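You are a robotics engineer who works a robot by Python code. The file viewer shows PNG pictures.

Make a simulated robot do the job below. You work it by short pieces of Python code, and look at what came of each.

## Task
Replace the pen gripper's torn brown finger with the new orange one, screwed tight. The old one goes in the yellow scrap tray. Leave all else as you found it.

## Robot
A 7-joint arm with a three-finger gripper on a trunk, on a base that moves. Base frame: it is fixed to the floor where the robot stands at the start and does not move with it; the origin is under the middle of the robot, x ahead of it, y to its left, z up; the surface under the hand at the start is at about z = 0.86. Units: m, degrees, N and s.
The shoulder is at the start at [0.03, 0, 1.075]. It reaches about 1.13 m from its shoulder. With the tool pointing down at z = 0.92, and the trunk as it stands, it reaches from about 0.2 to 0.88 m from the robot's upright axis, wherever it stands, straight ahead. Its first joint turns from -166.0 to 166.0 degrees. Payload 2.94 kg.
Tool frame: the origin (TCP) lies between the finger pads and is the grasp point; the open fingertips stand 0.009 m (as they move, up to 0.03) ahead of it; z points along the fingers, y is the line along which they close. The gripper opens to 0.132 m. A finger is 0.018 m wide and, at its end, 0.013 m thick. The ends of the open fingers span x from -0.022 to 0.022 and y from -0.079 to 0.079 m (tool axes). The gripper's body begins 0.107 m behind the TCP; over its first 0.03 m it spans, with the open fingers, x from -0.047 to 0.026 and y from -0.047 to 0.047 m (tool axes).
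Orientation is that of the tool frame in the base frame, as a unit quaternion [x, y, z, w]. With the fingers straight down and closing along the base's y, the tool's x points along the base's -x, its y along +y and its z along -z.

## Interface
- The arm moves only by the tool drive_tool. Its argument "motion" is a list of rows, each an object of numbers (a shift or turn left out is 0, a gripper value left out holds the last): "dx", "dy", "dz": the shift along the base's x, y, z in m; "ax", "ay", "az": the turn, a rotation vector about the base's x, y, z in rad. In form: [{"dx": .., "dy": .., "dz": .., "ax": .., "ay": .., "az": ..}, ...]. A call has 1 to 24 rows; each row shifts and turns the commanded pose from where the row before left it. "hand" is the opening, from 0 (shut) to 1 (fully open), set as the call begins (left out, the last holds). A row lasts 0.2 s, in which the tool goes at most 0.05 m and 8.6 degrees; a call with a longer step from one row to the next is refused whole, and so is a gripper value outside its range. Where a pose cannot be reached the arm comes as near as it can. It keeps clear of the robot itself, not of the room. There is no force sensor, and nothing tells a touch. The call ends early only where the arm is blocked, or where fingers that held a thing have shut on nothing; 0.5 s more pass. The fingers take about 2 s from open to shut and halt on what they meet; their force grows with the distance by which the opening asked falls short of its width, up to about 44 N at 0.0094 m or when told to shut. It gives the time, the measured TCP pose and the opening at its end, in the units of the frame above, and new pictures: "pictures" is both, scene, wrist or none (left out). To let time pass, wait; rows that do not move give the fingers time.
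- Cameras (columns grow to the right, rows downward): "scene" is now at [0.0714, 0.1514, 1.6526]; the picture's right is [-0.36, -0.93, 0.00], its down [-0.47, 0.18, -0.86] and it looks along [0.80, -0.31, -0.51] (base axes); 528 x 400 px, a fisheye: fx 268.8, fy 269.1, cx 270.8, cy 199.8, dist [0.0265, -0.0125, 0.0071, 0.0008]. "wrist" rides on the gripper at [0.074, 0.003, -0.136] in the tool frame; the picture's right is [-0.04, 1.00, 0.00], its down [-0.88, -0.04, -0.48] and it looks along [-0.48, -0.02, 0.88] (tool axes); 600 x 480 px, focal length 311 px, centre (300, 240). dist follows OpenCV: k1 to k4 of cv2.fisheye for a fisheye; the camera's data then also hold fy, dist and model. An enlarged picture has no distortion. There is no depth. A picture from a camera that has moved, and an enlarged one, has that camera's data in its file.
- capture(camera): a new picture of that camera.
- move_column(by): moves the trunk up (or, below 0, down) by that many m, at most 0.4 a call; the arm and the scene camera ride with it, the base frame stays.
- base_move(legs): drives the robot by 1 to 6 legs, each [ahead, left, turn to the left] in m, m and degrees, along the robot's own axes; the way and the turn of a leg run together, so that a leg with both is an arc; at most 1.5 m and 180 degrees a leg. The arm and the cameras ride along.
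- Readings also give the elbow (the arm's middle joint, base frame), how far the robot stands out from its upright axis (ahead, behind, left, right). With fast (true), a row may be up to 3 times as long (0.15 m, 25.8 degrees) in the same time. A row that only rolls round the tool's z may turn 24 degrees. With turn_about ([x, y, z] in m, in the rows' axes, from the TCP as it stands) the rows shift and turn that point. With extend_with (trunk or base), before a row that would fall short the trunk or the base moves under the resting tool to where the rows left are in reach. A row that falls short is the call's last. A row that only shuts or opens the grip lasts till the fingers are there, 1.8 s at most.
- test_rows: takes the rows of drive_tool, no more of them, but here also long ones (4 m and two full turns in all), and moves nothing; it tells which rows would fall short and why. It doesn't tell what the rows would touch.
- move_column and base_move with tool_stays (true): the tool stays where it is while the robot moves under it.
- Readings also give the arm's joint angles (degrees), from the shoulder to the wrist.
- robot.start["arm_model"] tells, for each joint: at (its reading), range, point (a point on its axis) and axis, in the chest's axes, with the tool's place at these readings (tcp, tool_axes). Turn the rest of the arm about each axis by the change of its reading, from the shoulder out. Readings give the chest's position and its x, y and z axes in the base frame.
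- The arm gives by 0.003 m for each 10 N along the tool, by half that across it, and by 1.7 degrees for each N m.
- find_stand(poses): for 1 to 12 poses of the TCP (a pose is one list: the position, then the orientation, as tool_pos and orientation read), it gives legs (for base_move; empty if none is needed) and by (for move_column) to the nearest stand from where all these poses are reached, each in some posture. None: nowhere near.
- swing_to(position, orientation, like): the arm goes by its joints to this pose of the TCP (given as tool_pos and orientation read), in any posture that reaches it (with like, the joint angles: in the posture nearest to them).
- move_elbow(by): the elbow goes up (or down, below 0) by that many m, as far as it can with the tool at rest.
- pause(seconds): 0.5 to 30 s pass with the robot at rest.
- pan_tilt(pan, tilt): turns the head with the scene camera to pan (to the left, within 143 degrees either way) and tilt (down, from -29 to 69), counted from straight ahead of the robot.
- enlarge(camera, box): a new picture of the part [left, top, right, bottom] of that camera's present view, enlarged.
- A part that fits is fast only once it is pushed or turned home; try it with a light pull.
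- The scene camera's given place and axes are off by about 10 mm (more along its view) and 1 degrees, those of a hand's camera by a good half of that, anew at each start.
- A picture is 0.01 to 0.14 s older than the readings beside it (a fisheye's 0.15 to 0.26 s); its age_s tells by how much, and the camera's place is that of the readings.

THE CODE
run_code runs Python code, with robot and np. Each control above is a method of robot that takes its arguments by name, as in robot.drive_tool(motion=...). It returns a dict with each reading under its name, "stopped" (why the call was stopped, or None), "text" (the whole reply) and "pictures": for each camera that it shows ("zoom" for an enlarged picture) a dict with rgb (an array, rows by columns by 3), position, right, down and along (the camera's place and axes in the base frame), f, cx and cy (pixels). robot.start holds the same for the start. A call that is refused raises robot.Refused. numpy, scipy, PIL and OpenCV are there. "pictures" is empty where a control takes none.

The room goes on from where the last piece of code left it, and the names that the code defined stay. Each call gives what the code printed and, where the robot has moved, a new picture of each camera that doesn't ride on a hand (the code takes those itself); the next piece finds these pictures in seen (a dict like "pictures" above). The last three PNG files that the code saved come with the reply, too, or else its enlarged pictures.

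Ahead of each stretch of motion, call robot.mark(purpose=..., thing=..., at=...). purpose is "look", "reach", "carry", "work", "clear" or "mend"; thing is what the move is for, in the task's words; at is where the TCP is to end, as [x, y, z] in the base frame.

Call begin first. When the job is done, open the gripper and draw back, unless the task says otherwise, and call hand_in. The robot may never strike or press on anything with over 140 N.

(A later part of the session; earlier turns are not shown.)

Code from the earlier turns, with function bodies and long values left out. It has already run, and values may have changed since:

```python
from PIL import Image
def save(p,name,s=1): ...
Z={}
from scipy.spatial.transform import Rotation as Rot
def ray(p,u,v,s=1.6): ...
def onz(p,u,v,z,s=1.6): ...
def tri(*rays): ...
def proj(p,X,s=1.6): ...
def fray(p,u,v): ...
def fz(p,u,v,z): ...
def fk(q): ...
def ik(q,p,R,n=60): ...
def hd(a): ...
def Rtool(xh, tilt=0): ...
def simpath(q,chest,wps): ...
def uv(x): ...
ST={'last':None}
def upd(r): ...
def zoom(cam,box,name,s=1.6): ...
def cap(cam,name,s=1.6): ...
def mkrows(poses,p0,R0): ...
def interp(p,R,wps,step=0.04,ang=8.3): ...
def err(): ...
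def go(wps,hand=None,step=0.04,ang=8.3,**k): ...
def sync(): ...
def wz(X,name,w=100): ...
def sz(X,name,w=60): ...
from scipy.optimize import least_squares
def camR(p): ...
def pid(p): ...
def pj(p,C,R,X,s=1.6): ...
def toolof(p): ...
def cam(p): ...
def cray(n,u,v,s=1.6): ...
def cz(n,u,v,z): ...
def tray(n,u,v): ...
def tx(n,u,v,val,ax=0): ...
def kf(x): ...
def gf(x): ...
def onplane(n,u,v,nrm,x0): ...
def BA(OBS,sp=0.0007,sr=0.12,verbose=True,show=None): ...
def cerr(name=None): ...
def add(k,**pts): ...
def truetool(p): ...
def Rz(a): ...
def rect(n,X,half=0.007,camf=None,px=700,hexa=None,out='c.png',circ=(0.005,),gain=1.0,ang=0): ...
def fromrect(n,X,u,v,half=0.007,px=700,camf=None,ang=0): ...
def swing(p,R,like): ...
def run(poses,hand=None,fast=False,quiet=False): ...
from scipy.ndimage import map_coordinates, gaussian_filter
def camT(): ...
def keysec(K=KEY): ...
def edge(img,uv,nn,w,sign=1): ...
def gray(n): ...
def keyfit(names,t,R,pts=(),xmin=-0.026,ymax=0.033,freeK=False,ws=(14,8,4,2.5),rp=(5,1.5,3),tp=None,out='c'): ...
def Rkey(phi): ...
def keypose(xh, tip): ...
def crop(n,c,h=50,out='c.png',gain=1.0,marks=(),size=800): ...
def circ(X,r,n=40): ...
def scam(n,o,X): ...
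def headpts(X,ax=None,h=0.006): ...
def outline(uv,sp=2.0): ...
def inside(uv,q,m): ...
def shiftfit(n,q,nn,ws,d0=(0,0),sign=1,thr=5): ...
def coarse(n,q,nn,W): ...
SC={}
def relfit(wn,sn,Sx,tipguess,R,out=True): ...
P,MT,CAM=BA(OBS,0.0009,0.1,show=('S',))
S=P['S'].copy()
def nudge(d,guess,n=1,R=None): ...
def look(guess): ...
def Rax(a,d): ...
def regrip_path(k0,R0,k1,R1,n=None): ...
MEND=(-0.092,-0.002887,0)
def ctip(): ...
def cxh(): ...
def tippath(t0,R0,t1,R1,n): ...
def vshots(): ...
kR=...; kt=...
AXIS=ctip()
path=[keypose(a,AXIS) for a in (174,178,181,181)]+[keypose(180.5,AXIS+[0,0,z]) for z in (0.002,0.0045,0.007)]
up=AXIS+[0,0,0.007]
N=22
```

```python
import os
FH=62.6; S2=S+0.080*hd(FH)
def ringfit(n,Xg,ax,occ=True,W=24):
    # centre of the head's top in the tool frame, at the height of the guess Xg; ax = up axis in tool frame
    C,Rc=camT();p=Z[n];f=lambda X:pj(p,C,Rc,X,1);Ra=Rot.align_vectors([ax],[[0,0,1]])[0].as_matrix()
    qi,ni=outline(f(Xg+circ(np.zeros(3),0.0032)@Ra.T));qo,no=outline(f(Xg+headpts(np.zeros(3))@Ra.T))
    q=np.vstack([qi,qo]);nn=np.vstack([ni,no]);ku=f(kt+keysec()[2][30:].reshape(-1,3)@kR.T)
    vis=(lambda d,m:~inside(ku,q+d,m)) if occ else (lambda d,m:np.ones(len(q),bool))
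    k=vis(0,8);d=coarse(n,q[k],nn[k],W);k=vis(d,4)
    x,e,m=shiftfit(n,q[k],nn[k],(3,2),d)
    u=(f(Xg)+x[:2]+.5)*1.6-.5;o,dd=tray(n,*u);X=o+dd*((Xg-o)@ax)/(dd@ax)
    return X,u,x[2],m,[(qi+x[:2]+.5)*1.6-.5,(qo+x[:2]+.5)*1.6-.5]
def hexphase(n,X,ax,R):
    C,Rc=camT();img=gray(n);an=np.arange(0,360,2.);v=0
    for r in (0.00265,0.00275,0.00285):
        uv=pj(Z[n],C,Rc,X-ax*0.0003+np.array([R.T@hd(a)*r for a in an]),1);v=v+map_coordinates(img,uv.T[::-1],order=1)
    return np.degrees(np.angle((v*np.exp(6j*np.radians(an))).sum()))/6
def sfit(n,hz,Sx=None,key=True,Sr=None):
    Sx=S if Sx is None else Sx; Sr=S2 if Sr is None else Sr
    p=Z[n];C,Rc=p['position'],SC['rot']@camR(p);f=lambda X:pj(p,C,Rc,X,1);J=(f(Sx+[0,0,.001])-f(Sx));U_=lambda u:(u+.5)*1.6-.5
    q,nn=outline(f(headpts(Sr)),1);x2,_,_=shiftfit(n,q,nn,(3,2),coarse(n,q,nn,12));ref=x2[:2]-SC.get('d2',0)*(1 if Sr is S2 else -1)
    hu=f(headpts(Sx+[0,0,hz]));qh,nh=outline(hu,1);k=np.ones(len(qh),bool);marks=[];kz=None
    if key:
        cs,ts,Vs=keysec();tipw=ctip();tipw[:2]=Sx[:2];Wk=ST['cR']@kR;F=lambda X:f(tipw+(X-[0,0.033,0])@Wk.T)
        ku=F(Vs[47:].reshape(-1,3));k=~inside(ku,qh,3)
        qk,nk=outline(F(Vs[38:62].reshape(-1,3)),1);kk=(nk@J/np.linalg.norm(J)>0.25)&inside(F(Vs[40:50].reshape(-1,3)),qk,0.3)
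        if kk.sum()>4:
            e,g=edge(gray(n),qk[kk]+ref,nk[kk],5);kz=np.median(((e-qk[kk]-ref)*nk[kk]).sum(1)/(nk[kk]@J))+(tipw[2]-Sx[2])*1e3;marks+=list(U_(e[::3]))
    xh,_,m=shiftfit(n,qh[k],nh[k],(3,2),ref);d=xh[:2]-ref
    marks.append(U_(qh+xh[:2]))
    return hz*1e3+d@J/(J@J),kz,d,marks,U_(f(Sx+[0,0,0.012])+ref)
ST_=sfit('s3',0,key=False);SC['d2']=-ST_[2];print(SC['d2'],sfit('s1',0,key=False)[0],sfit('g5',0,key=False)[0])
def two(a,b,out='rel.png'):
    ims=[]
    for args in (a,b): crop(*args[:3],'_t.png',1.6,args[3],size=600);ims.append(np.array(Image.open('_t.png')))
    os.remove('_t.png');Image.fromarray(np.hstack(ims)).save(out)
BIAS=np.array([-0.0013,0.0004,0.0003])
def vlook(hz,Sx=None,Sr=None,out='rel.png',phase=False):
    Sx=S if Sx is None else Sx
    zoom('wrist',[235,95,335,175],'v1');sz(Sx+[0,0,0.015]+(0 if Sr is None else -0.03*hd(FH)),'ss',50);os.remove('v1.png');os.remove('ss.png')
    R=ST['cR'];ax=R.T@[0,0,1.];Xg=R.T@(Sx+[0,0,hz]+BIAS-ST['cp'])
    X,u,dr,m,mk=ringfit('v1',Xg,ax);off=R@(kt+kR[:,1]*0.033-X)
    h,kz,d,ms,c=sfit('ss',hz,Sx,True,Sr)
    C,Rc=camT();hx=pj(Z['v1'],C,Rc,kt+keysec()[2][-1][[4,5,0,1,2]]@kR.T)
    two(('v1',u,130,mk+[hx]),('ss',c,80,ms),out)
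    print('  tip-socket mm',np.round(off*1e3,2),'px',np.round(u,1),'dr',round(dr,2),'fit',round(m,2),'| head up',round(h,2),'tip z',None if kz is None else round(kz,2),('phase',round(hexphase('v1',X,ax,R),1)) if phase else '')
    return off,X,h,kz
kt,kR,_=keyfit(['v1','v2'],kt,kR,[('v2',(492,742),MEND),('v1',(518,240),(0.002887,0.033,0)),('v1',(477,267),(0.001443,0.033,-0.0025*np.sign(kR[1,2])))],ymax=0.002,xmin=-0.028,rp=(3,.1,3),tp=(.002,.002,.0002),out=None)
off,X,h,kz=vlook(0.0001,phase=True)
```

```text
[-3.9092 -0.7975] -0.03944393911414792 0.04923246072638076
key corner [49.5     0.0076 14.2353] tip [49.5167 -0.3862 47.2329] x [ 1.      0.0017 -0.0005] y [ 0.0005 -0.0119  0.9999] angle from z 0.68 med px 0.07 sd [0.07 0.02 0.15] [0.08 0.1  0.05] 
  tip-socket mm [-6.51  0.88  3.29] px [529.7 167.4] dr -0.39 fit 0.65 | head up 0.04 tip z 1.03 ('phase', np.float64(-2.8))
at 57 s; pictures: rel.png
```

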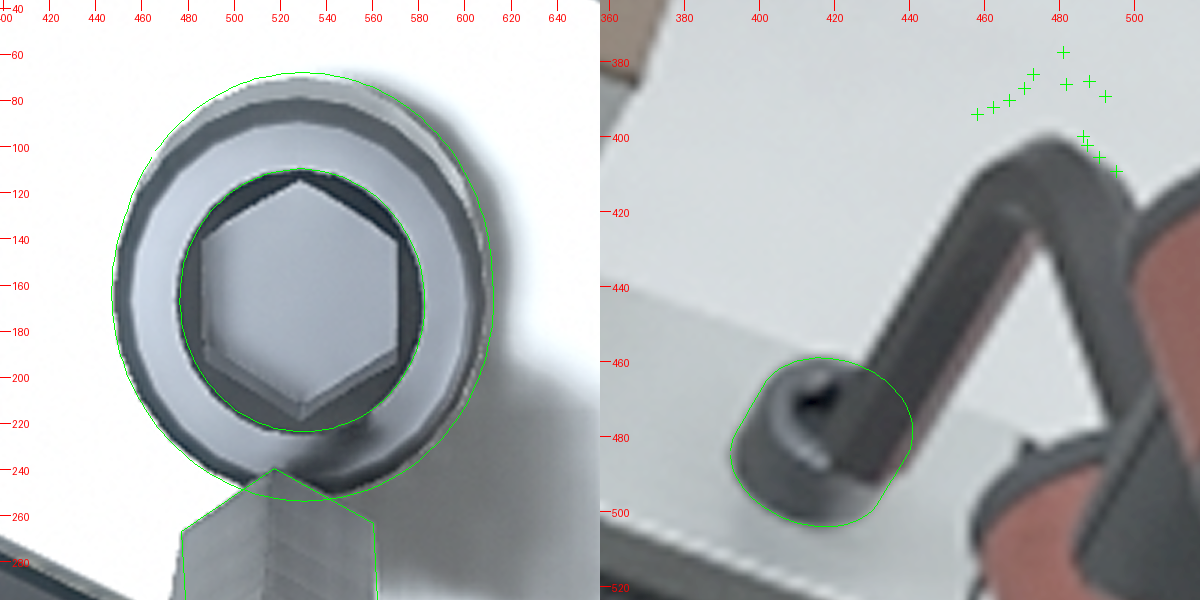

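```python
def ringfit(n,Xg,ax,occ=True,W=24):
    C,Rc=camT();p=Z[n];f=lambda X:pj(p,C,Rc,X,1);Ra=Rot.align_vectors([ax],[[0,0,1]])[0].as_matrix()
    qi,ni=outline(f(Xg+circ(np.zeros(3),0.0032)@Ra.T));qo,no=outline(f(Xg+headpts(np.zeros(3))@Ra.T*0.98))
    q=np.vstack([qi,qo]);nn=np.vstack([ni,no]);ku=f(kt+keysec()[2][30:].reshape(-1,3)@kR.T)
    vis=(lambda q,d,m:~inside(ku,q+d,m)) if occ else (lambda q,d,m:np.ones(len(q),bool))
    k=vis(q,0,8);d=coarse(n,q[k],nn[k],W);k=vis(qi,d,2.5)
    x,e,m=shiftfit(n,qi[k],ni[k],(3,2),d)
    u=(f(Xg)+x[:2]+.5)*1.6-.5;o,dd=tray(n,*u);X=o+dd*((Xg-o)@ax)/(dd@ax)
    return X,u,x[2],m,[(qi+x[:2]+.5)*1.6-.5]
def sfit(n,hz,Sx=None,key=True,Sr=None,off=(0,0)):
    Sx=S if Sx is None else Sx; own=Sr is None; Sr=S2 if own else Sr
    p=Z[n];C,Rc=p['position'],SC['rot']@camR(p);f=lambda X:pj(p,C,Rc,X,1);J=(f(Sx+[0,0,.001])-f(Sx));U_=lambda u:(u+.5)*1.6-.5
    q,nn=outline(f(headpts(Sr)),1);x2,_,_=shiftfit(n,q,nn,(3,2),coarse(n,q,nn,14));ref=x2[:2]-(SC['d2'] if own else 0)
    hu=f(headpts(Sx+[0,0,hz]));qh,nh=outline(hu,1);k=np.ones(len(qh),bool);marks=[];kz=None
    if key:
        cs,ts,Vs=keysec();tipw=ctip();tipw[:2]=Sx[:2]+off[:2];Wk=ST['cR']@kR;F=lambda X:f(tipw+(X-[0,0.033,0])@Wk.T)
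        ku=F(Vs[47:].reshape(-1,3));k=~inside(ku,qh,3)
        qk,nk=outline(F(Vs[38:62].reshape(-1,3)),1);kk=(nk@J/np.linalg.norm(J)>0.25)&inside(F(Vs[40:50].reshape(-1,3)),qk,0.3)
        if kk.sum()>4:
            e,g=edge(gray(n),qk[kk]+ref,nk[kk],6);a=nk[kk]@J;kz=(((e-qk[kk]-ref)*nk[kk]).sum(1)@a)/(a@a)+(tipw[2]-Sx[2])*1e3;marks+=list(U_(e[::3]))
    xh,_,m=shiftfit(n,qh[k],nh[k],(3,2),ref);d=xh[:2]-ref
    marks.append(U_(qh+xh[:2]))
    return hz*1e3+d@J/(J@J),kz,d,marks,U_(f(Sx+[0,0,0.014])+ref)
def vlook(hz,Sx=None,Sr=None,out='rel.png',phase=False):
    Sx=S if Sx is None else Sx
    zoom('wrist',[235,95,335,175],'v1');sz(S+[0,0,0.015]+(0 if Sr is None else 0.04*hd(FH)),'ss',50);os.remove('v1.png');os.remove('ss.png')
    R=ST['cR'];ax=R.T@[0,0,1.];Xg=R.T@(Sx+[0,0,hz]+BIAS-ST['cp'])
    X,u,dr,m,mk=ringfit('v1',Xg,ax);off=R@(kt+kR[:,1]*0.033-X)
    h,kz,d,ms,c=sfit('ss',hz,Sx,True,Sr,off)
    C,Rc=camT();hx=pj(Z['v1'],C,Rc,kt+keysec()[2][-1][[4,5,0,1,2]]@kR.T)
    if out: two(('v1',u,130,mk+list(hx)),('ss',c,80,ms),out)
    print('  tip-socket mm',np.round(off*1e3,2),'px',np.round(u,1),'dr',round(dr,2),'fit',round(m,2),'| head up',round(h,2),'tip over head',None if kz is None else round(kz-hz*1e3,2),('phase',round(hexphase('v1',X,ax,R),1)) if phase else '')
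    return off,X,h,kz
HZ=0.0001;PH=-2.8
t1=ctip()-off+[0,0,0.0013]
run(tippath(ctip(),ST['cR'],t1,keypose(PH,t1)[1],2));off,X,h,kz=vlook(HZ)
```

```text
t 58.3 p [0.7033 0.3059 1.0315] err [-0.87  0.11 -0.53] [ 0.11 -0.05  0.18] gap 0.0043 q [ 17.5 -13.6  41.8  91.4  -0.6  60.  165.5]
  tip-socket mm [ 0.5 -0.3  1.3] px [516.4 296.4] dr 0.87 fit 0.09 | head up -0.13 tip over head 1.9
at 58 s; pictures: scene, rel.png
```

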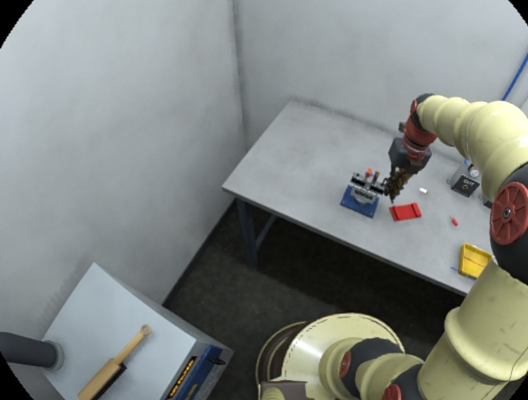

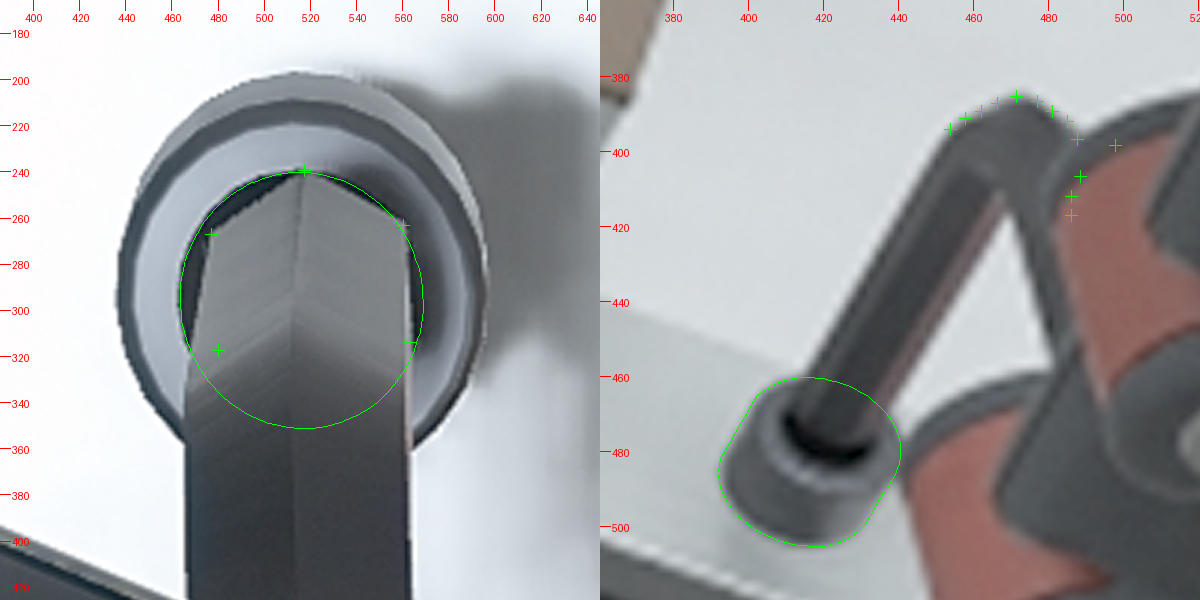

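```python
import inspect
def shiftfit(n,q,nn,ws,d0=(0,0),sign=1,thr=5):
    img=gray(n);x=np.r_[d0,0.]
    for w in ws:
        e,g=edge(img,q+x[:2]+nn*x[2],nn,w,sign);k=g>thr
        so=least_squares(lambda x:np.r_[((q[k]+x[:2]-e[k])*nn[k]).sum(1)+x[2],[x[2]*0.7]*8,(x[:2]-d0)*0.01]/0.4,x,loss='soft_l1' if w>3 else 'cauchy');x=so.x
    return x,e[k],np.median(abs(so.fun))*.4
def sfit(n,hz,Sx=None,key=True,Sr=None,off=(0,0)):
    Sx=S if Sx is None else Sx; own=Sr is None; Sr=S2 if own else Sr
    p=Z[n];C,Rc=p['position'],SC['rot']@camR(p);f=lambda X:pj(p,C,Rc,X,1);J=(f(Sx+[0,0,.001])-f(Sx));U_=lambda u:(u+.5)*1.6-.5
    q,nn=outline(f(headpts(Sr)),1);x2,_,_=shiftfit(n,q,nn,(3,2),coarse(n,q,nn,14));ref=x2[:2]-(SC['d2'] if own else 0)
    hu=f(headpts(Sx+[0,0,hz]));qh,nh=outline(hu,1);k=np.ones(len(qh),bool);marks=[];kz=None
    if key:
        cs,ts,Vs=keysec();tipw=ctip();tipw[:2]=Sx[:2]+off[:2];Wk=ST['cR']@kR;F=lambda X:f(tipw+(X-[0,0.033,0])@Wk.T)
        ku=F(Vs[47:].reshape(-1,3));k=~inside(ku,qh,3)
        qk,nk=outline(F(Vs[38:62].reshape(-1,3)),1);kk=(nk@J/np.linalg.norm(J)>0.3)&inside(F(Vs[43:50].reshape(-1,3)),qk,0.2)
        if kk.sum()>4:
            e,g=edge(gray(n),qk[kk]+ref,nk[kk],7);a=nk[kk]@J;kz=np.median(((e-qk[kk]-ref)*nk[kk]).sum(1)/a)+(tipw[2]-Sx[2])*1e3;marks+=list(U_(e[::3]))
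    xh,_,m=shiftfit(n,qh[k],nh[k],(3,2),ref);d=xh[:2]-ref
    marks.append(U_(qh+xh[:2]))
    return hz*1e3+d@J/(J@J),kz,d,marks,U_(f(Sx+[0,0,0.014])+ref)
def sink(off,depth=0.0034):
    c=ST['cp'].copy();R=ST['cR'];l=-off*[1,1,0];dz=-off[2]-depth
    run([(c+l+[0,0,dz*s],R) for s in (0.08,0.3,0.65,1,1)])
robot.mark(purpose='work',thing='hex key into the screw',at=list(map(float,ST['cp']-[0,0,0.0047])))
sink(off);off,X,h,kz=vlook(HZ)
```

```text
t 59.5 p [0.7046 0.306  1.0284] err [ 0.92 -0.1   1.07] [ 0.11 -0.16  0.18] gap 0.0043 q [ 17.4 -13.6  42.1  91.6  -0.6  59.4 165.6]
  tip-socket mm [-0.26  0.11 -3.4 ] px [521.1 294.7] dr 0.33 fit 0.16 | head up -0.07 tip over head -0.98
at 60 s; pictures: scene, rel.png
```

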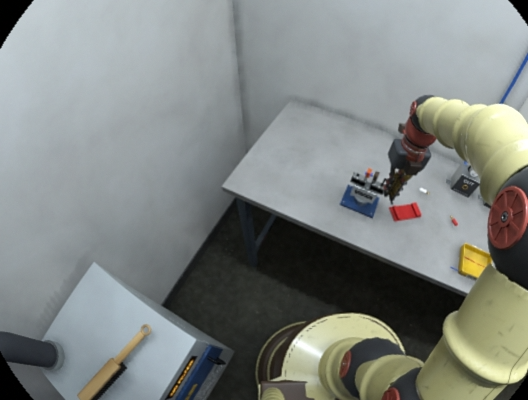

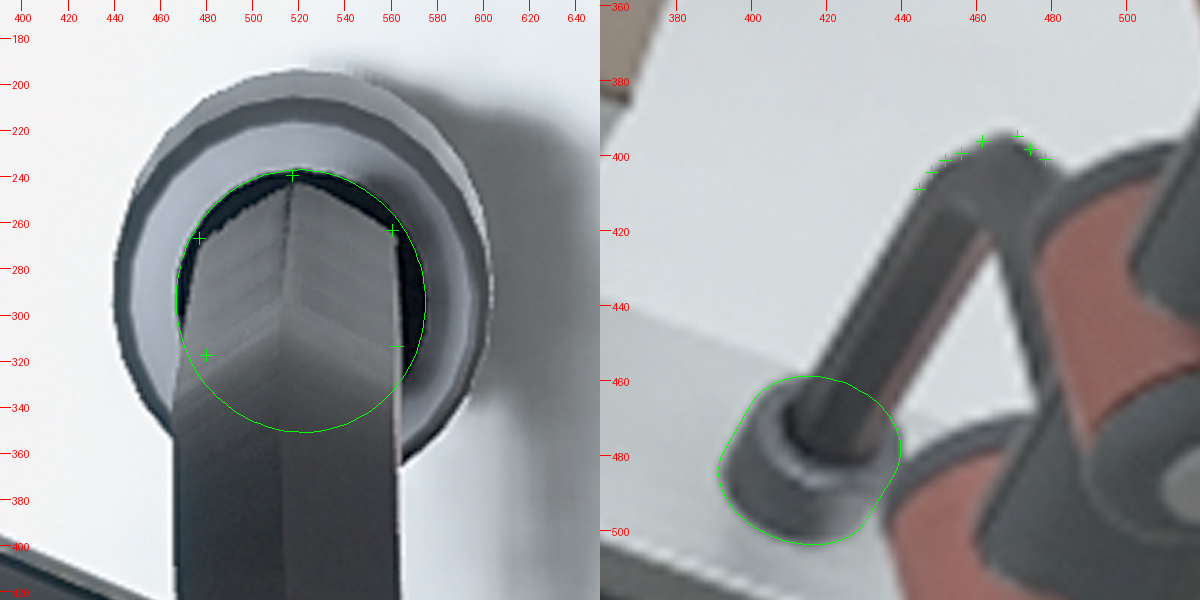

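```python
A0=ctip()-[0,0,HZ];A1=AXIS.copy();print((A0-S)*1e3,(A1-S)*1e3)
TURN=25.0
def stroke(a0,a1,t0,t1,N=23):
    s=np.r_[0.5,np.ones(N-2),0.5].cumsum();s/=s[-1]
    return [keypose(a0+(a1-a0)*u,t0+(t1-t0)*u) for u in s]
robot.mark(purpose='work',thing='screw of the brown finger, undone with the hex key',at=list(map(float,keypose(181,A1)[0])))
run(stroke(PH,181,ctip(),A1+[0,0,HZ+0.0005]));HZ+=0.0005;TURN+=180
off,X,h,kz=vlook(HZ);zoom('wrist',[220,175,370,295],'v2')
```

```text
[-1.3894 -0.0938 -3.1   ] [-1.3483  0.3597 -3.2487]
t 64.7 p [0.8044 0.3039 1.0272] err [ 1.77 -0.91 -0.48] [ 0.    0.14 -0.07] gap 0.0043 q [ 15.2   1.1  38.   77.4   0.8  63.7 -16.4]
  tip-socket mm [ 0.13 -0.2  -3.55] px [522.9 297.5] dr 0.19 fit 0.11 | head up 0.46 tip over head -1.04
at 65 s; pictures: scene, rel.png, v2.png
```

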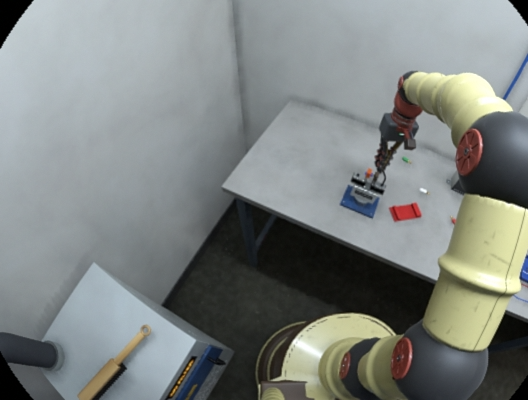

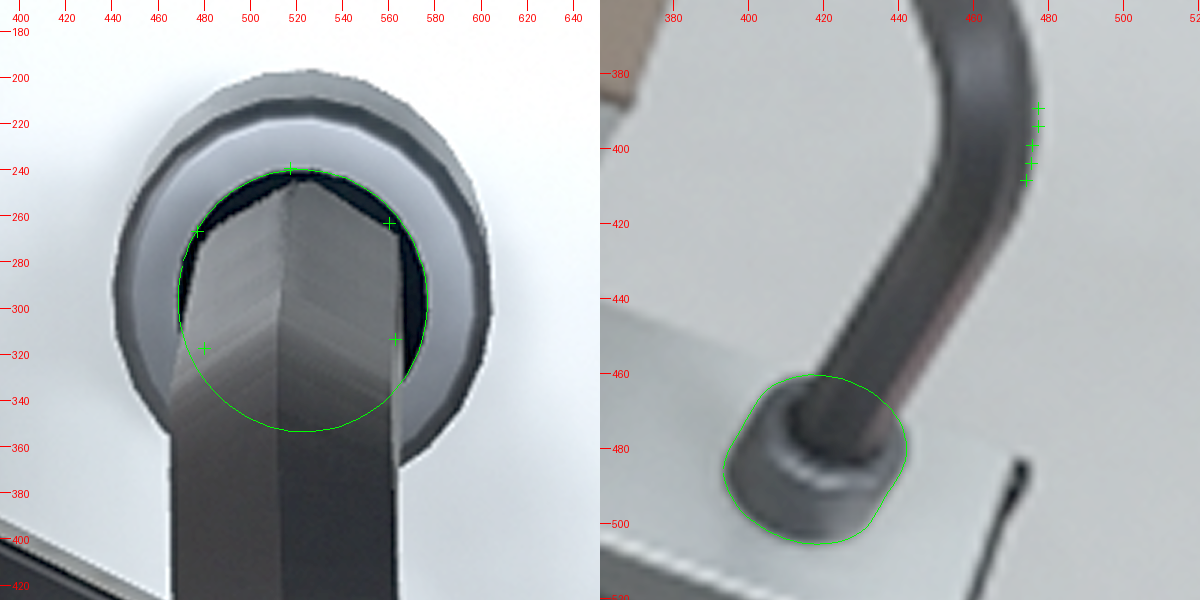

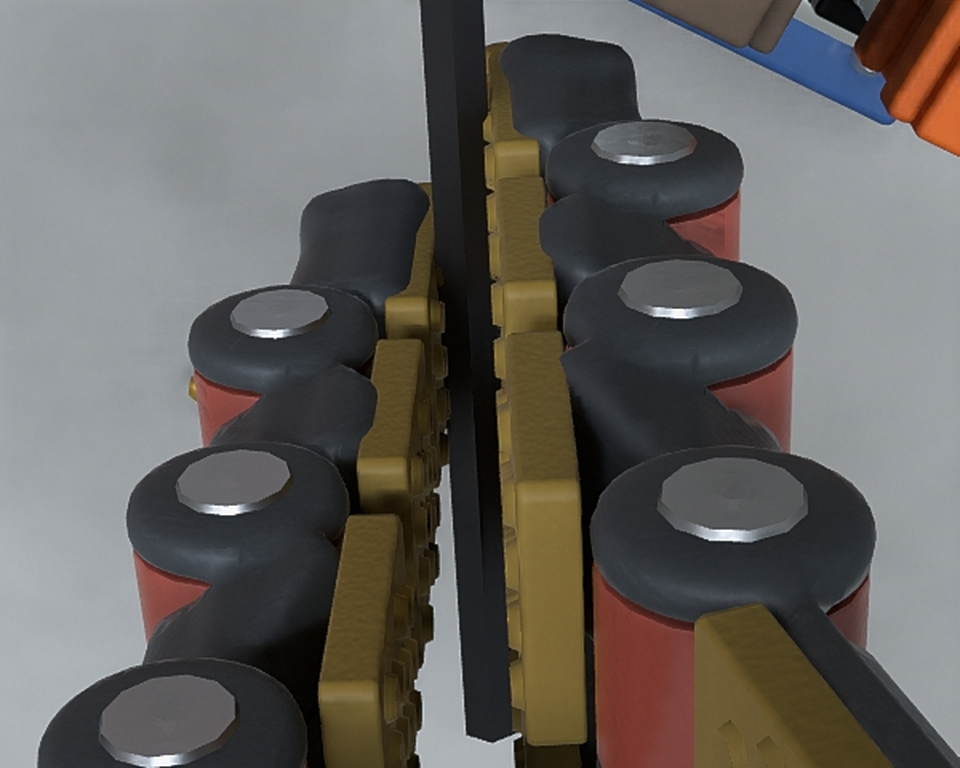

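```python
def rollfit(n='v1'):
    global kR
    C,Rc=camT();img=gray(n);cs,ts,Vs=keysec();sel=(cs[:,1]>0.010)&(cs[:,1]<0.0285);sc_=[]
    an=np.arange(-3,3.01,0.05)
    for a in an:
        R=Rax(kR[:,0],a)@kR;v=0
        for j,w in ((0,2.0),(1,1),(5,1)):
            uv=pj(Z[n],C,Rc,kt+Vs[sel,j]@R.T,1)
            g=map_coordinates(img,(uv+[0.7,0]).T[::-1],order=1)-map_coordinates(img,(uv-[0.7,0]).T[::-1],order=1)
            v+=np.sqrt(w*np.abs(g)).mean()
        sc_.append(v)
    a=an[int(np.argmax(gaussian_filter(np.array(sc_),1.5)-0.1*an**2))];kR=Rax(kR[:,0],a)@kR;return a
def hover(hz,**k):
    zoom('wrist',[235,95,335,175],'v1');print('  roll change',round(rollfit(),2));return vlook(hz,**k)
def back(a1,t1):
    a0=cxh()%360 if cxh()<-90 else cxh();t0=ctip();sg=np.sign(a1-a0)
    path=[keypose(a0+sg*1.0,t0+[0,0,0.0025]),keypose(a0+sg*3,t0+[0,0,0.0058])]
    N=22;s=np.r_[0.75,np.ones(N-2),0.6].cumsum();s/=s[-1]
    for u in s:
        t=t0+(t1-t0)*u;t[2]=t1[2]+(t0[2]+0.0068-t1[2])*min(1,(1-u)/0.25);path.append(keypose(a0+sg*3+(a1-a0-sg*3)*u,t))
    return path
A0=A0+[0,0,0.0006]
def tohover():
    t1=A0+[0,0,HZ+0.0035+0.0012]
    robot.mark(purpose='carry',thing='hex key, set anew in the screw',at=list(map(float,keypose(PH,A0+[0,0,HZ])[0])))
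    run(back(PH,t1));return hover(HZ,out='h.png')
print(rollfit())
off,X,h,kz=tohover()
```

```text
-0.15000000000001013
t 69.9 p [0.7045 0.3074 1.033 ] err [ 0.83  1.34 -0.13] [-0.04  0.19  0.07] gap 0.0043 q [ 17.2 -12.3  39.5  92.8  -0.7  59.9 166. ]
  roll change -0.05
  tip-socket mm [-0.01  1.63  1.9 ] px [549.3 282.9] dr 0.18 fit 0.13 | head up 0.56 tip over head 2.03
at 70 s; pictures: scene, h.png
```

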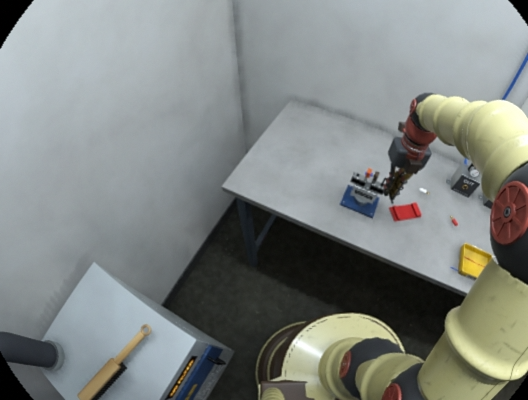

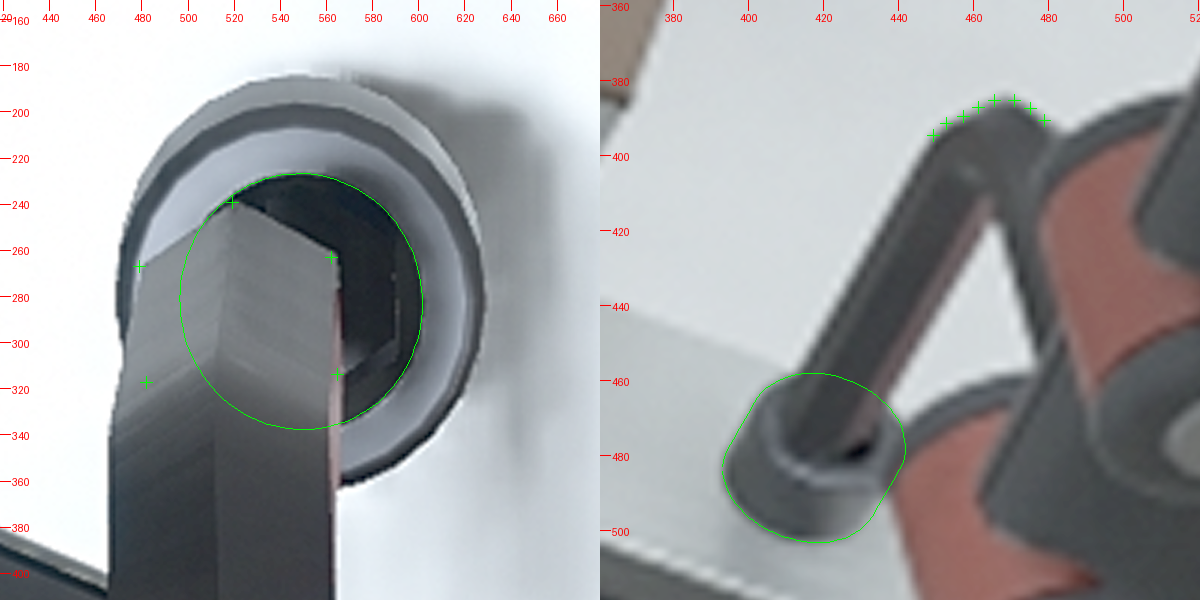

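```python
PD=P['PB']+P['PC']-P['PA']
p=Z['g5'];C,Rc=p['position'],SC['rot']@camR(p)
def blob(n,u,r=3.2):
    img=gray(n);u=(np.array(u)+.5)/1.6-.5;best=[]
    a=np.linspace(0,2*np.pi,16,endpoint=False);ring=np.c_[np.cos(a)*1.15,np.sin(a)*0.9]
    for du in np.arange(-3,3,.1):
        for dv in np.arange(-3,3,.1):
            c=u+[du,dv];best.append((map_coordinates(img,(c+ring*4).T[::-1],order=1).mean()-map_coordinates(img,(c+ring*1).T[::-1],order=1).mean(),*c))
    return (np.array(max(best)[1:])+.5)*1.6-.5
q,nn=outline(pj(p,C,Rc,headpts(S),1),1);x,_,_=shiftfit('g5',q,nn,(3,2),coarse('g5',q,nn,12))
ob=[(S,pj(p,C,Rc,S)+x[:2]*1.6)]+[(X_,blob('g5',u)) for X_,u in [(P['PA'],(488,718)),(P['PB'],(556,525)),(P['PC'],(127,574)),(PD,(207,392))]]
def res(x): return np.r_[np.concatenate([(pj(p,p['position']+x[:3],Rot.from_rotvec(x[3:]).as_matrix()@camR(p),X_)-u)/0.7 for X_,u in ob]),x[:3]/0.015,x[3:]/0.02]
so=least_squares(res,np.zeros(6),x_scale=1e-3);print(so.x,np.round(so.fun,1),[np.round(pj(p,C,Rc,X_)-u,1) for X_,u in ob])
p=Z['ss'];C,Rc=p['position']+so.x[:3],Rot.from_rotvec(so.x[3:]).as_matrix()@camR(p)
f=lambda X:pj(p,C,Rc,X)
q,nn=outline(pj(p,C,Rc,headpts(S+[0,0,HZ]),1),1);k=nn[:,1]>-0.3;x,_,_=shiftfit('ss',q[k],nn[k],(3,2),coarse('ss',q[k],nn[k],12));print(x)
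tipw=S+[0,0,HZ]+off;Wk=ST['cR']@kR;Vs=keysec()[2]
crop('ss',(440,440),70,'c1.png',1.8,[f(tipw+(Vs[30:,j]-[0,.033,0])@Wk.T)+x[:2]*1.6 for j in range(6)]+[f(circ(S+[0,0,HZ],0.0032))+x[:2]*1.6]);crop('ss',(440,440),70,'c2.png',1.8)
```

```text
[ 0.0149 -0.0003 -0.0167  0.0041 -0.001  -0.0051] [-0.  -0.4 -0.6  0.5 -0.4 -0.3  0.4  0.5  0.5 -0.4  1.  -0.  -1.1  0.2
 -0.  -0.3] [array([0.6, 0.2]), array([ 3.3, -7.4]), array([ 4.9, -2.8]), array([12.7, -6.5]), array([13.4, -2.2])]
[1.4171 0.8517 0.0224]
at 70 s; pictures: c1.png, c2.png
```

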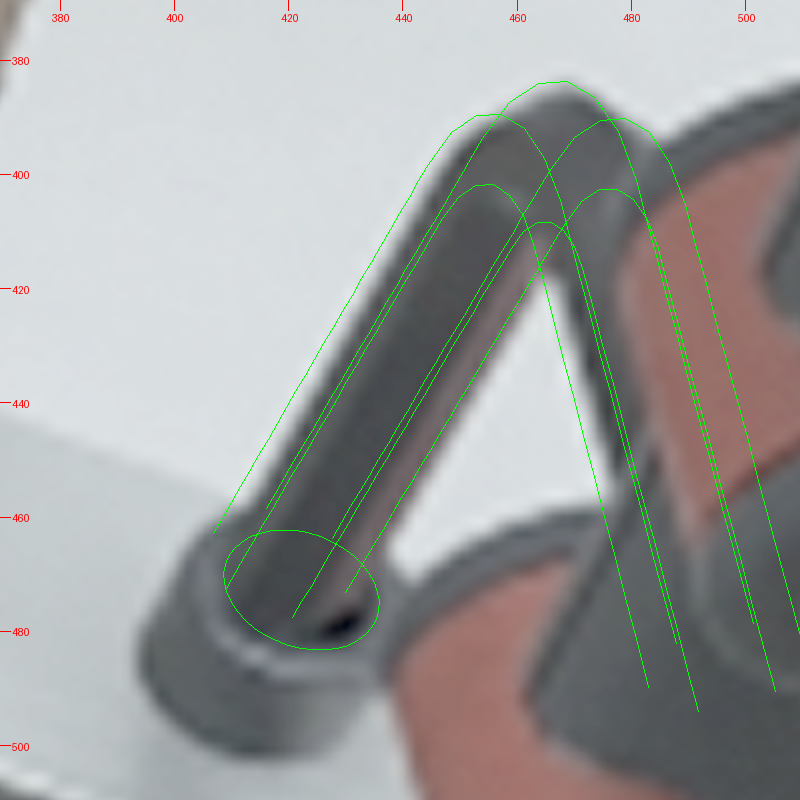

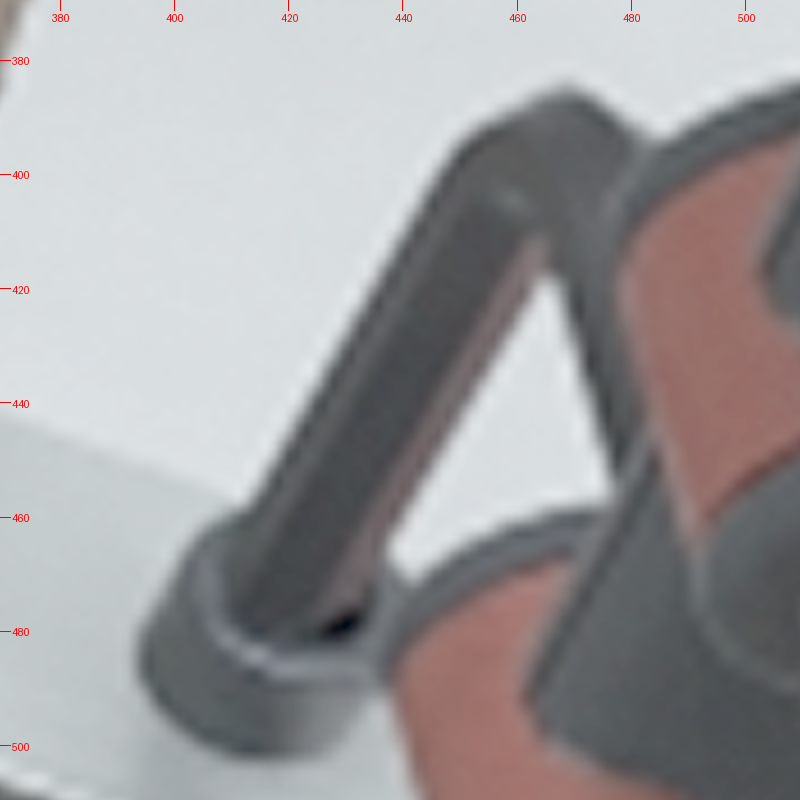

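```python
SC['C']=Z['g5']['position']+so.x[:3];SC['R']=Rot.from_rotvec(so.x[3:]).as_matrix()@camR(Z['g5'])
def sfit(n,hz,Sx=None,key=True,Sr=None,off=(0,0)):
    Sx=S if Sx is None else Sx; own=Sr is None; Sr=S2 if own else Sr
    p=Z[n];C,Rc=SC['C'],SC['R'];f=lambda X:pj(p,C,Rc,X,1);J=(f(Sx+[0,0,.001])-f(Sx));U_=lambda u:(u+.5)*1.6-.5
    q,nn=outline(f(headpts(Sr)),1);x2,_,_=shiftfit(n,q,nn,(3,2),coarse(n,q,nn,14));ref=x2[:2]-(SC['d2'] if own else 0)
    hu=f(headpts(Sx+[0,0,hz]));qh,nh=outline(hu,1);k=np.ones(len(qh),bool);marks=[];kz=None
    if key:
        cs,ts,Vs=keysec();tipw=ctip();tipw[:2]=Sx[:2]+off[:2];Wk=ST['cR']@kR;F=lambda X:f(tipw+(X-[0,0.033,0])@Wk.T)
        ku=F(Vs[47:].reshape(-1,3));k=~inside(ku,qh,3)
        qk,nk=outline(F(Vs[38:62].reshape(-1,3)),1);kk=(nk@J/np.linalg.norm(J)>0.3)&inside(F(Vs[43:50].reshape(-1,3)),qk,0.2)
        if kk.sum()>4:
            e,g=edge(gray(n),qk[kk]+ref,nk[kk],7);a=nk[kk]@J;kz=np.median(((e-qk[kk]-ref)*nk[kk]).sum(1)/a)+(tipw[2]-Sx[2])*1e3;marks+=list(U_(e[::3]))
    xh,_,m=shiftfit(n,qh[k],nh[k],(3,2),ref);d=xh[:2]-ref
    marks.append(U_(qh+xh[:2]))
    return hz*1e3+d@J/(J@J),kz,d,marks,U_(f(Sx+[0,0,0.014])+ref)
SC['d2']=0;ds=[sfit(n,0,key=False)[2] for n in ('s1','s3','g5')];print(ds);SC['d2']=-np.mean(ds,0)
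off,X,h,kz=vlook(HZ,out=None)
BIAS[2]=0.0012
off,X,h,kz=vlook(HZ,out=None)
go([(ST['cp']-off*[1,1,0],ST['cR'])]);off,X,h,kz=hover(HZ,out='h.png')
```

```text
[array([-1.1102,  0.2437]), array([-1.153,  0.135]), array([-0.9367,  0.191 ])]
  tip-socket mm [-0.01  1.63  1.9 ] px [549.3 282.9] dr 0.18 fit 0.12 | head up 0.46 tip over head 1.2 
  tip-socket mm [-0.14  1.64  1.  ] px [549.2 283. ] dr 0.09 fit 0.12 | head up 0.47 tip over head 1.37 
t 70.4 p [0.7056 0.3049 1.0329] err [ 1.79  0.48 -0.23] [-0.04  0.19  0.18] gap 0.0043 q [ 17.5 -12.2  39.5  92.7  -0.7  59.9 165.5]
  roll change -0.1
  tip-socket mm [-0.08 -1.24  1.  ] px [502.8 288.4] dr 0.17 fit 0.12 | head up 0.34 tip over head 1.79
at 70 s; pictures: scene, h.png
```

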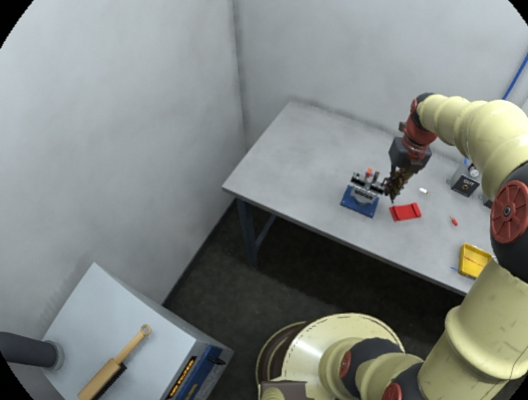

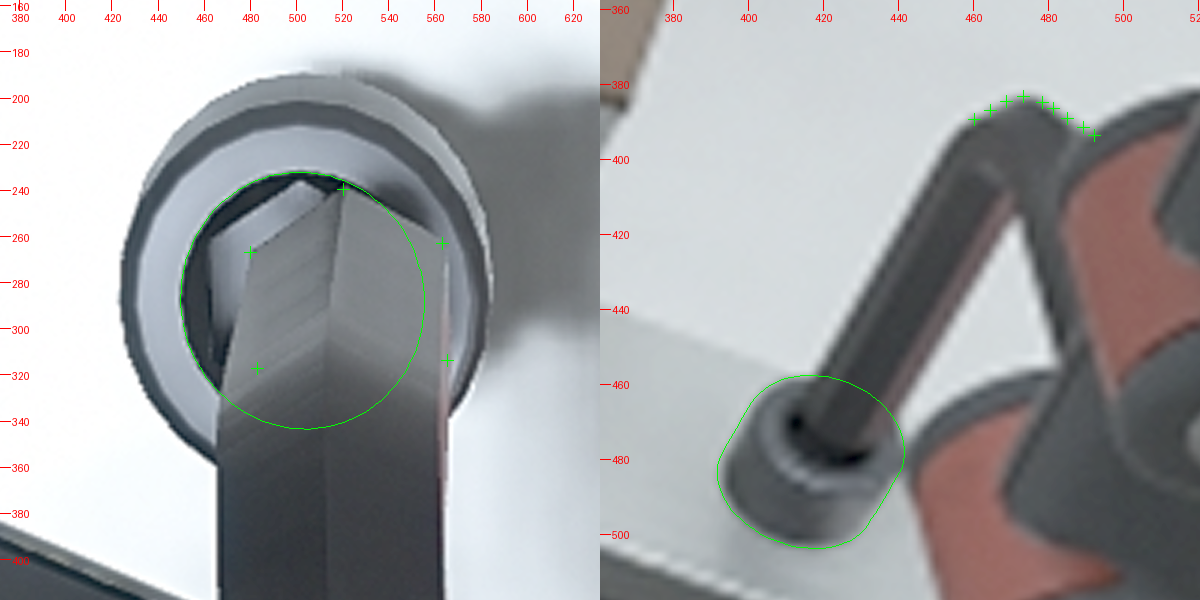

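```python
off,X,h,kz=vlook(HZ,out=None)
for i in range(2):
    r=robot.pause(seconds=0.5);upd(r);print(r['time'],err(),ST['q']);off,X,h,kz=vlook(HZ,out=None)
```

```text
tip-socket mm [-0.08 -1.24  1.  ] px [502.8 288.4] dr 0.17 fit 0.12 | head up 0.33 tip over head 1.79 
70.9 (array([ 1.69,  0.58, -0.23]), array([-0.04,  0.19,  0.18])) [ 17.5 -12.2  39.5  92.7  -0.7  59.9 165.5]
  tip-socket mm [-0.16 -1.16  1.  ] px [504. 287.] dr 0.24 fit 0.17 | head up 0.35 tip over head 1.65 
71.4 (array([ 1.69,  0.58, -0.23]), array([-0.04,  0.19,  0.18])) [ 17.5 -12.2  39.5  92.7  -0.7  59.9 165.5]
  tip-socket mm [-0.16 -1.17  1.  ] px [503.9 286.9] dr 0.23 fit 0.16 | head up 0.36 tip over head 1.67
at 71 s; pictures: scene, 250_zoom.png, 252_zoom.png, 254_zoom.png
```

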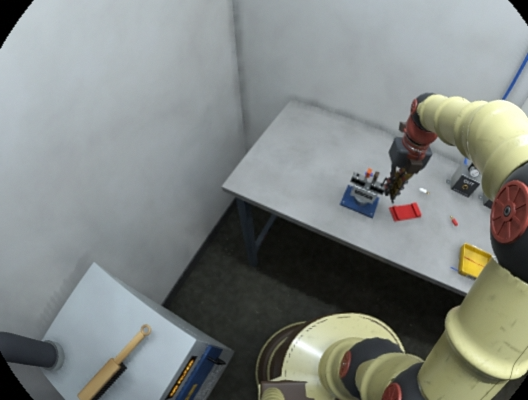

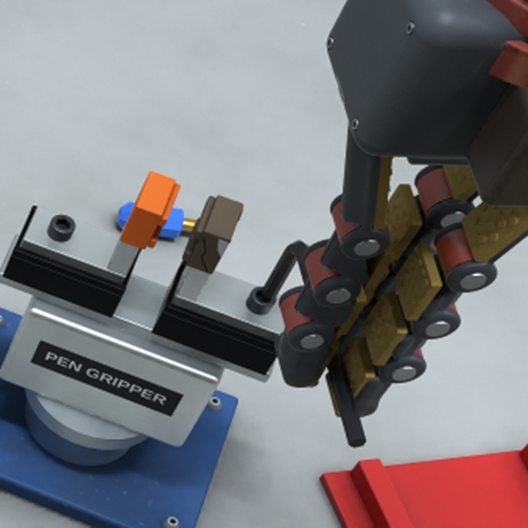

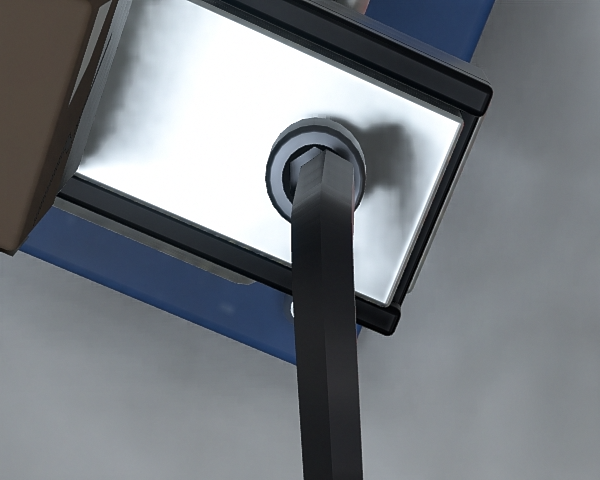

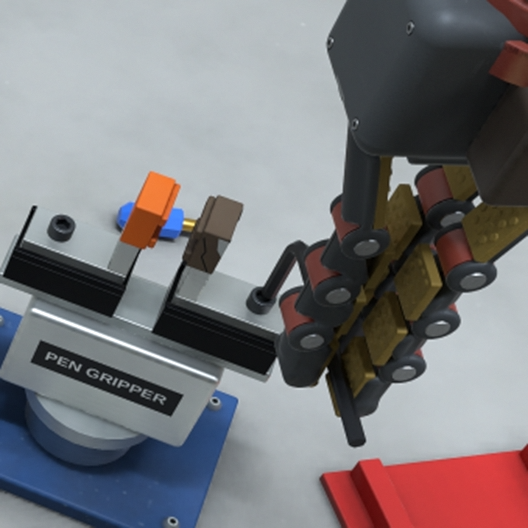

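```python
def setin(off,kz,hz,**k):
    for it in range(4):
        c=ST['cp'].copy();R=ST['cR'];l=-off*[1,1,0]
        if it==0:
            l*=0.85;dz=-off[2]-0.0011;run([(c+l+[0,0,dz*s],R) for s in (0.15,0.6,1)],quiet=True)
        else:
            l*=1+0.0002/np.linalg.norm(l);run([(c+l*s,R) for s in (0.5,1)],quiet=True)
        off,X,h,kz=hover(hz,out='h.png',**k)
        if np.linalg.norm(off[:2])<0.00042: return True,off,kz
    return False,off,kz
robot.mark(purpose='work',thing='hex key into the screw',at=list(map(float,ST['cp']-[0,0,0.0047])))
ok,off,kz=setin(off,kz,HZ)
if ok:
    c=ST['cp'].copy();run([(c+[0,0,-z],ST['cR']) for z in (0.0013,0.0027)]);off,X,h,kz=hover(HZ)
```

```text
roll change -0.1
  tip-socket mm [ 0.03  0.16 -1.1 ] px [526.5 293.6] dr 0.22 fit 0.13 | head up 0.28 tip over head 1.42 
t 73.3 p [0.7044 0.307  1.0276] err [ 0.45  1.58 -0.73] [ 0.08  0.07 -0.16] gap 0.0043 q [ 17.5 -12.2  39.7  92.9  -0.5  59.3 165.8]
  roll change 0.2
  tip-socket mm [-0.25 -0.06 -3.8 ] px [519.9 296.2] dr 0.19 fit 0.14 | head up 0.37 tip over head -1.02
at 73 s; pictures: scene, h.png, rel.png
```

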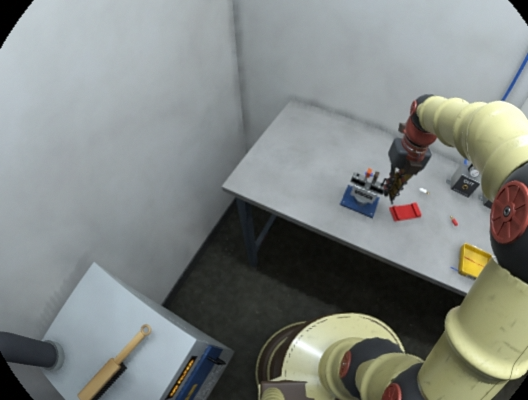

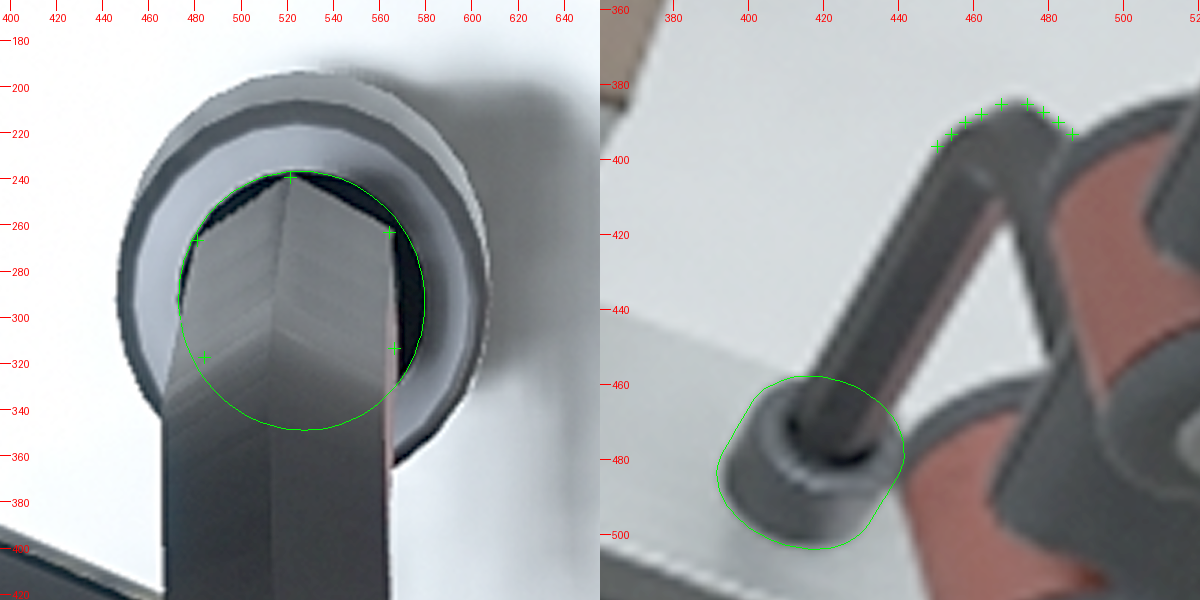

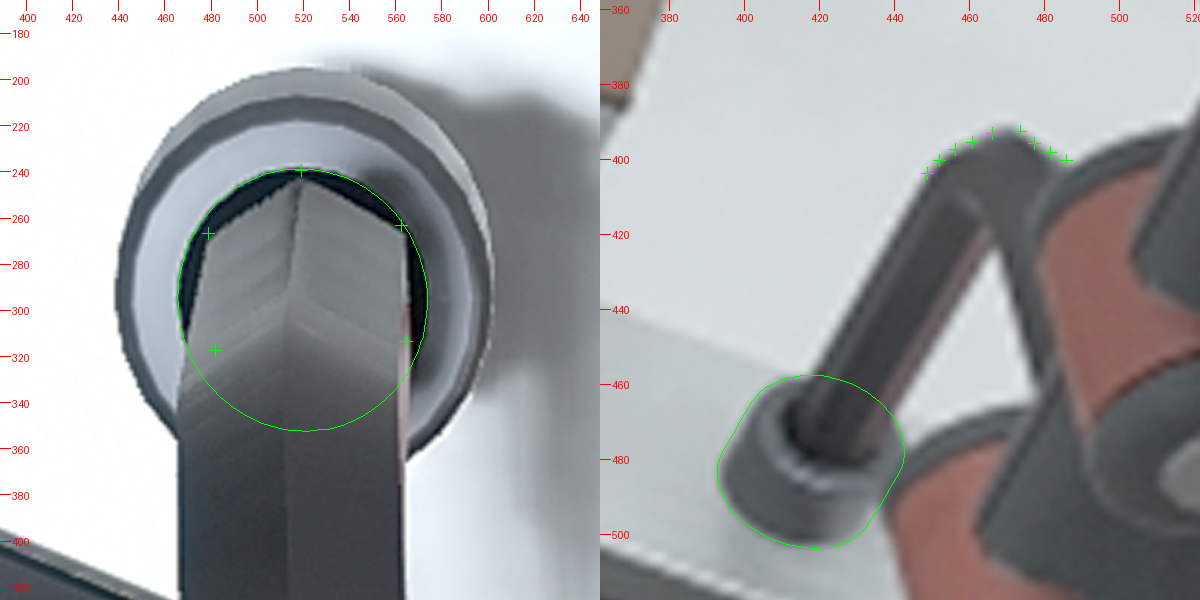

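```python
print(Z['ss']['age_s'],Z['v1']['age_s'])
r=robot.pause(seconds=0.5);upd(r);print(r['time'],err(),ST['q']);off,X,h,kz=vlook(HZ);zoom('wrist',[220,175,370,295],'v2')
```

```text
0.191 0.042
73.8 (array([ 0.45,  1.48, -0.73]), array([ 0.08,  0.07, -0.16])) [ 17.5 -12.1  39.7  92.9  -0.5  59.3 165.8]
  tip-socket mm [-0.25 -0.1  -3.8 ] px [519.2 296.3] dr 0.2 fit 0.13 | head up 0.43 tip over head -2.05
at 74 s; pictures: scene, rel.png, v2.png
```

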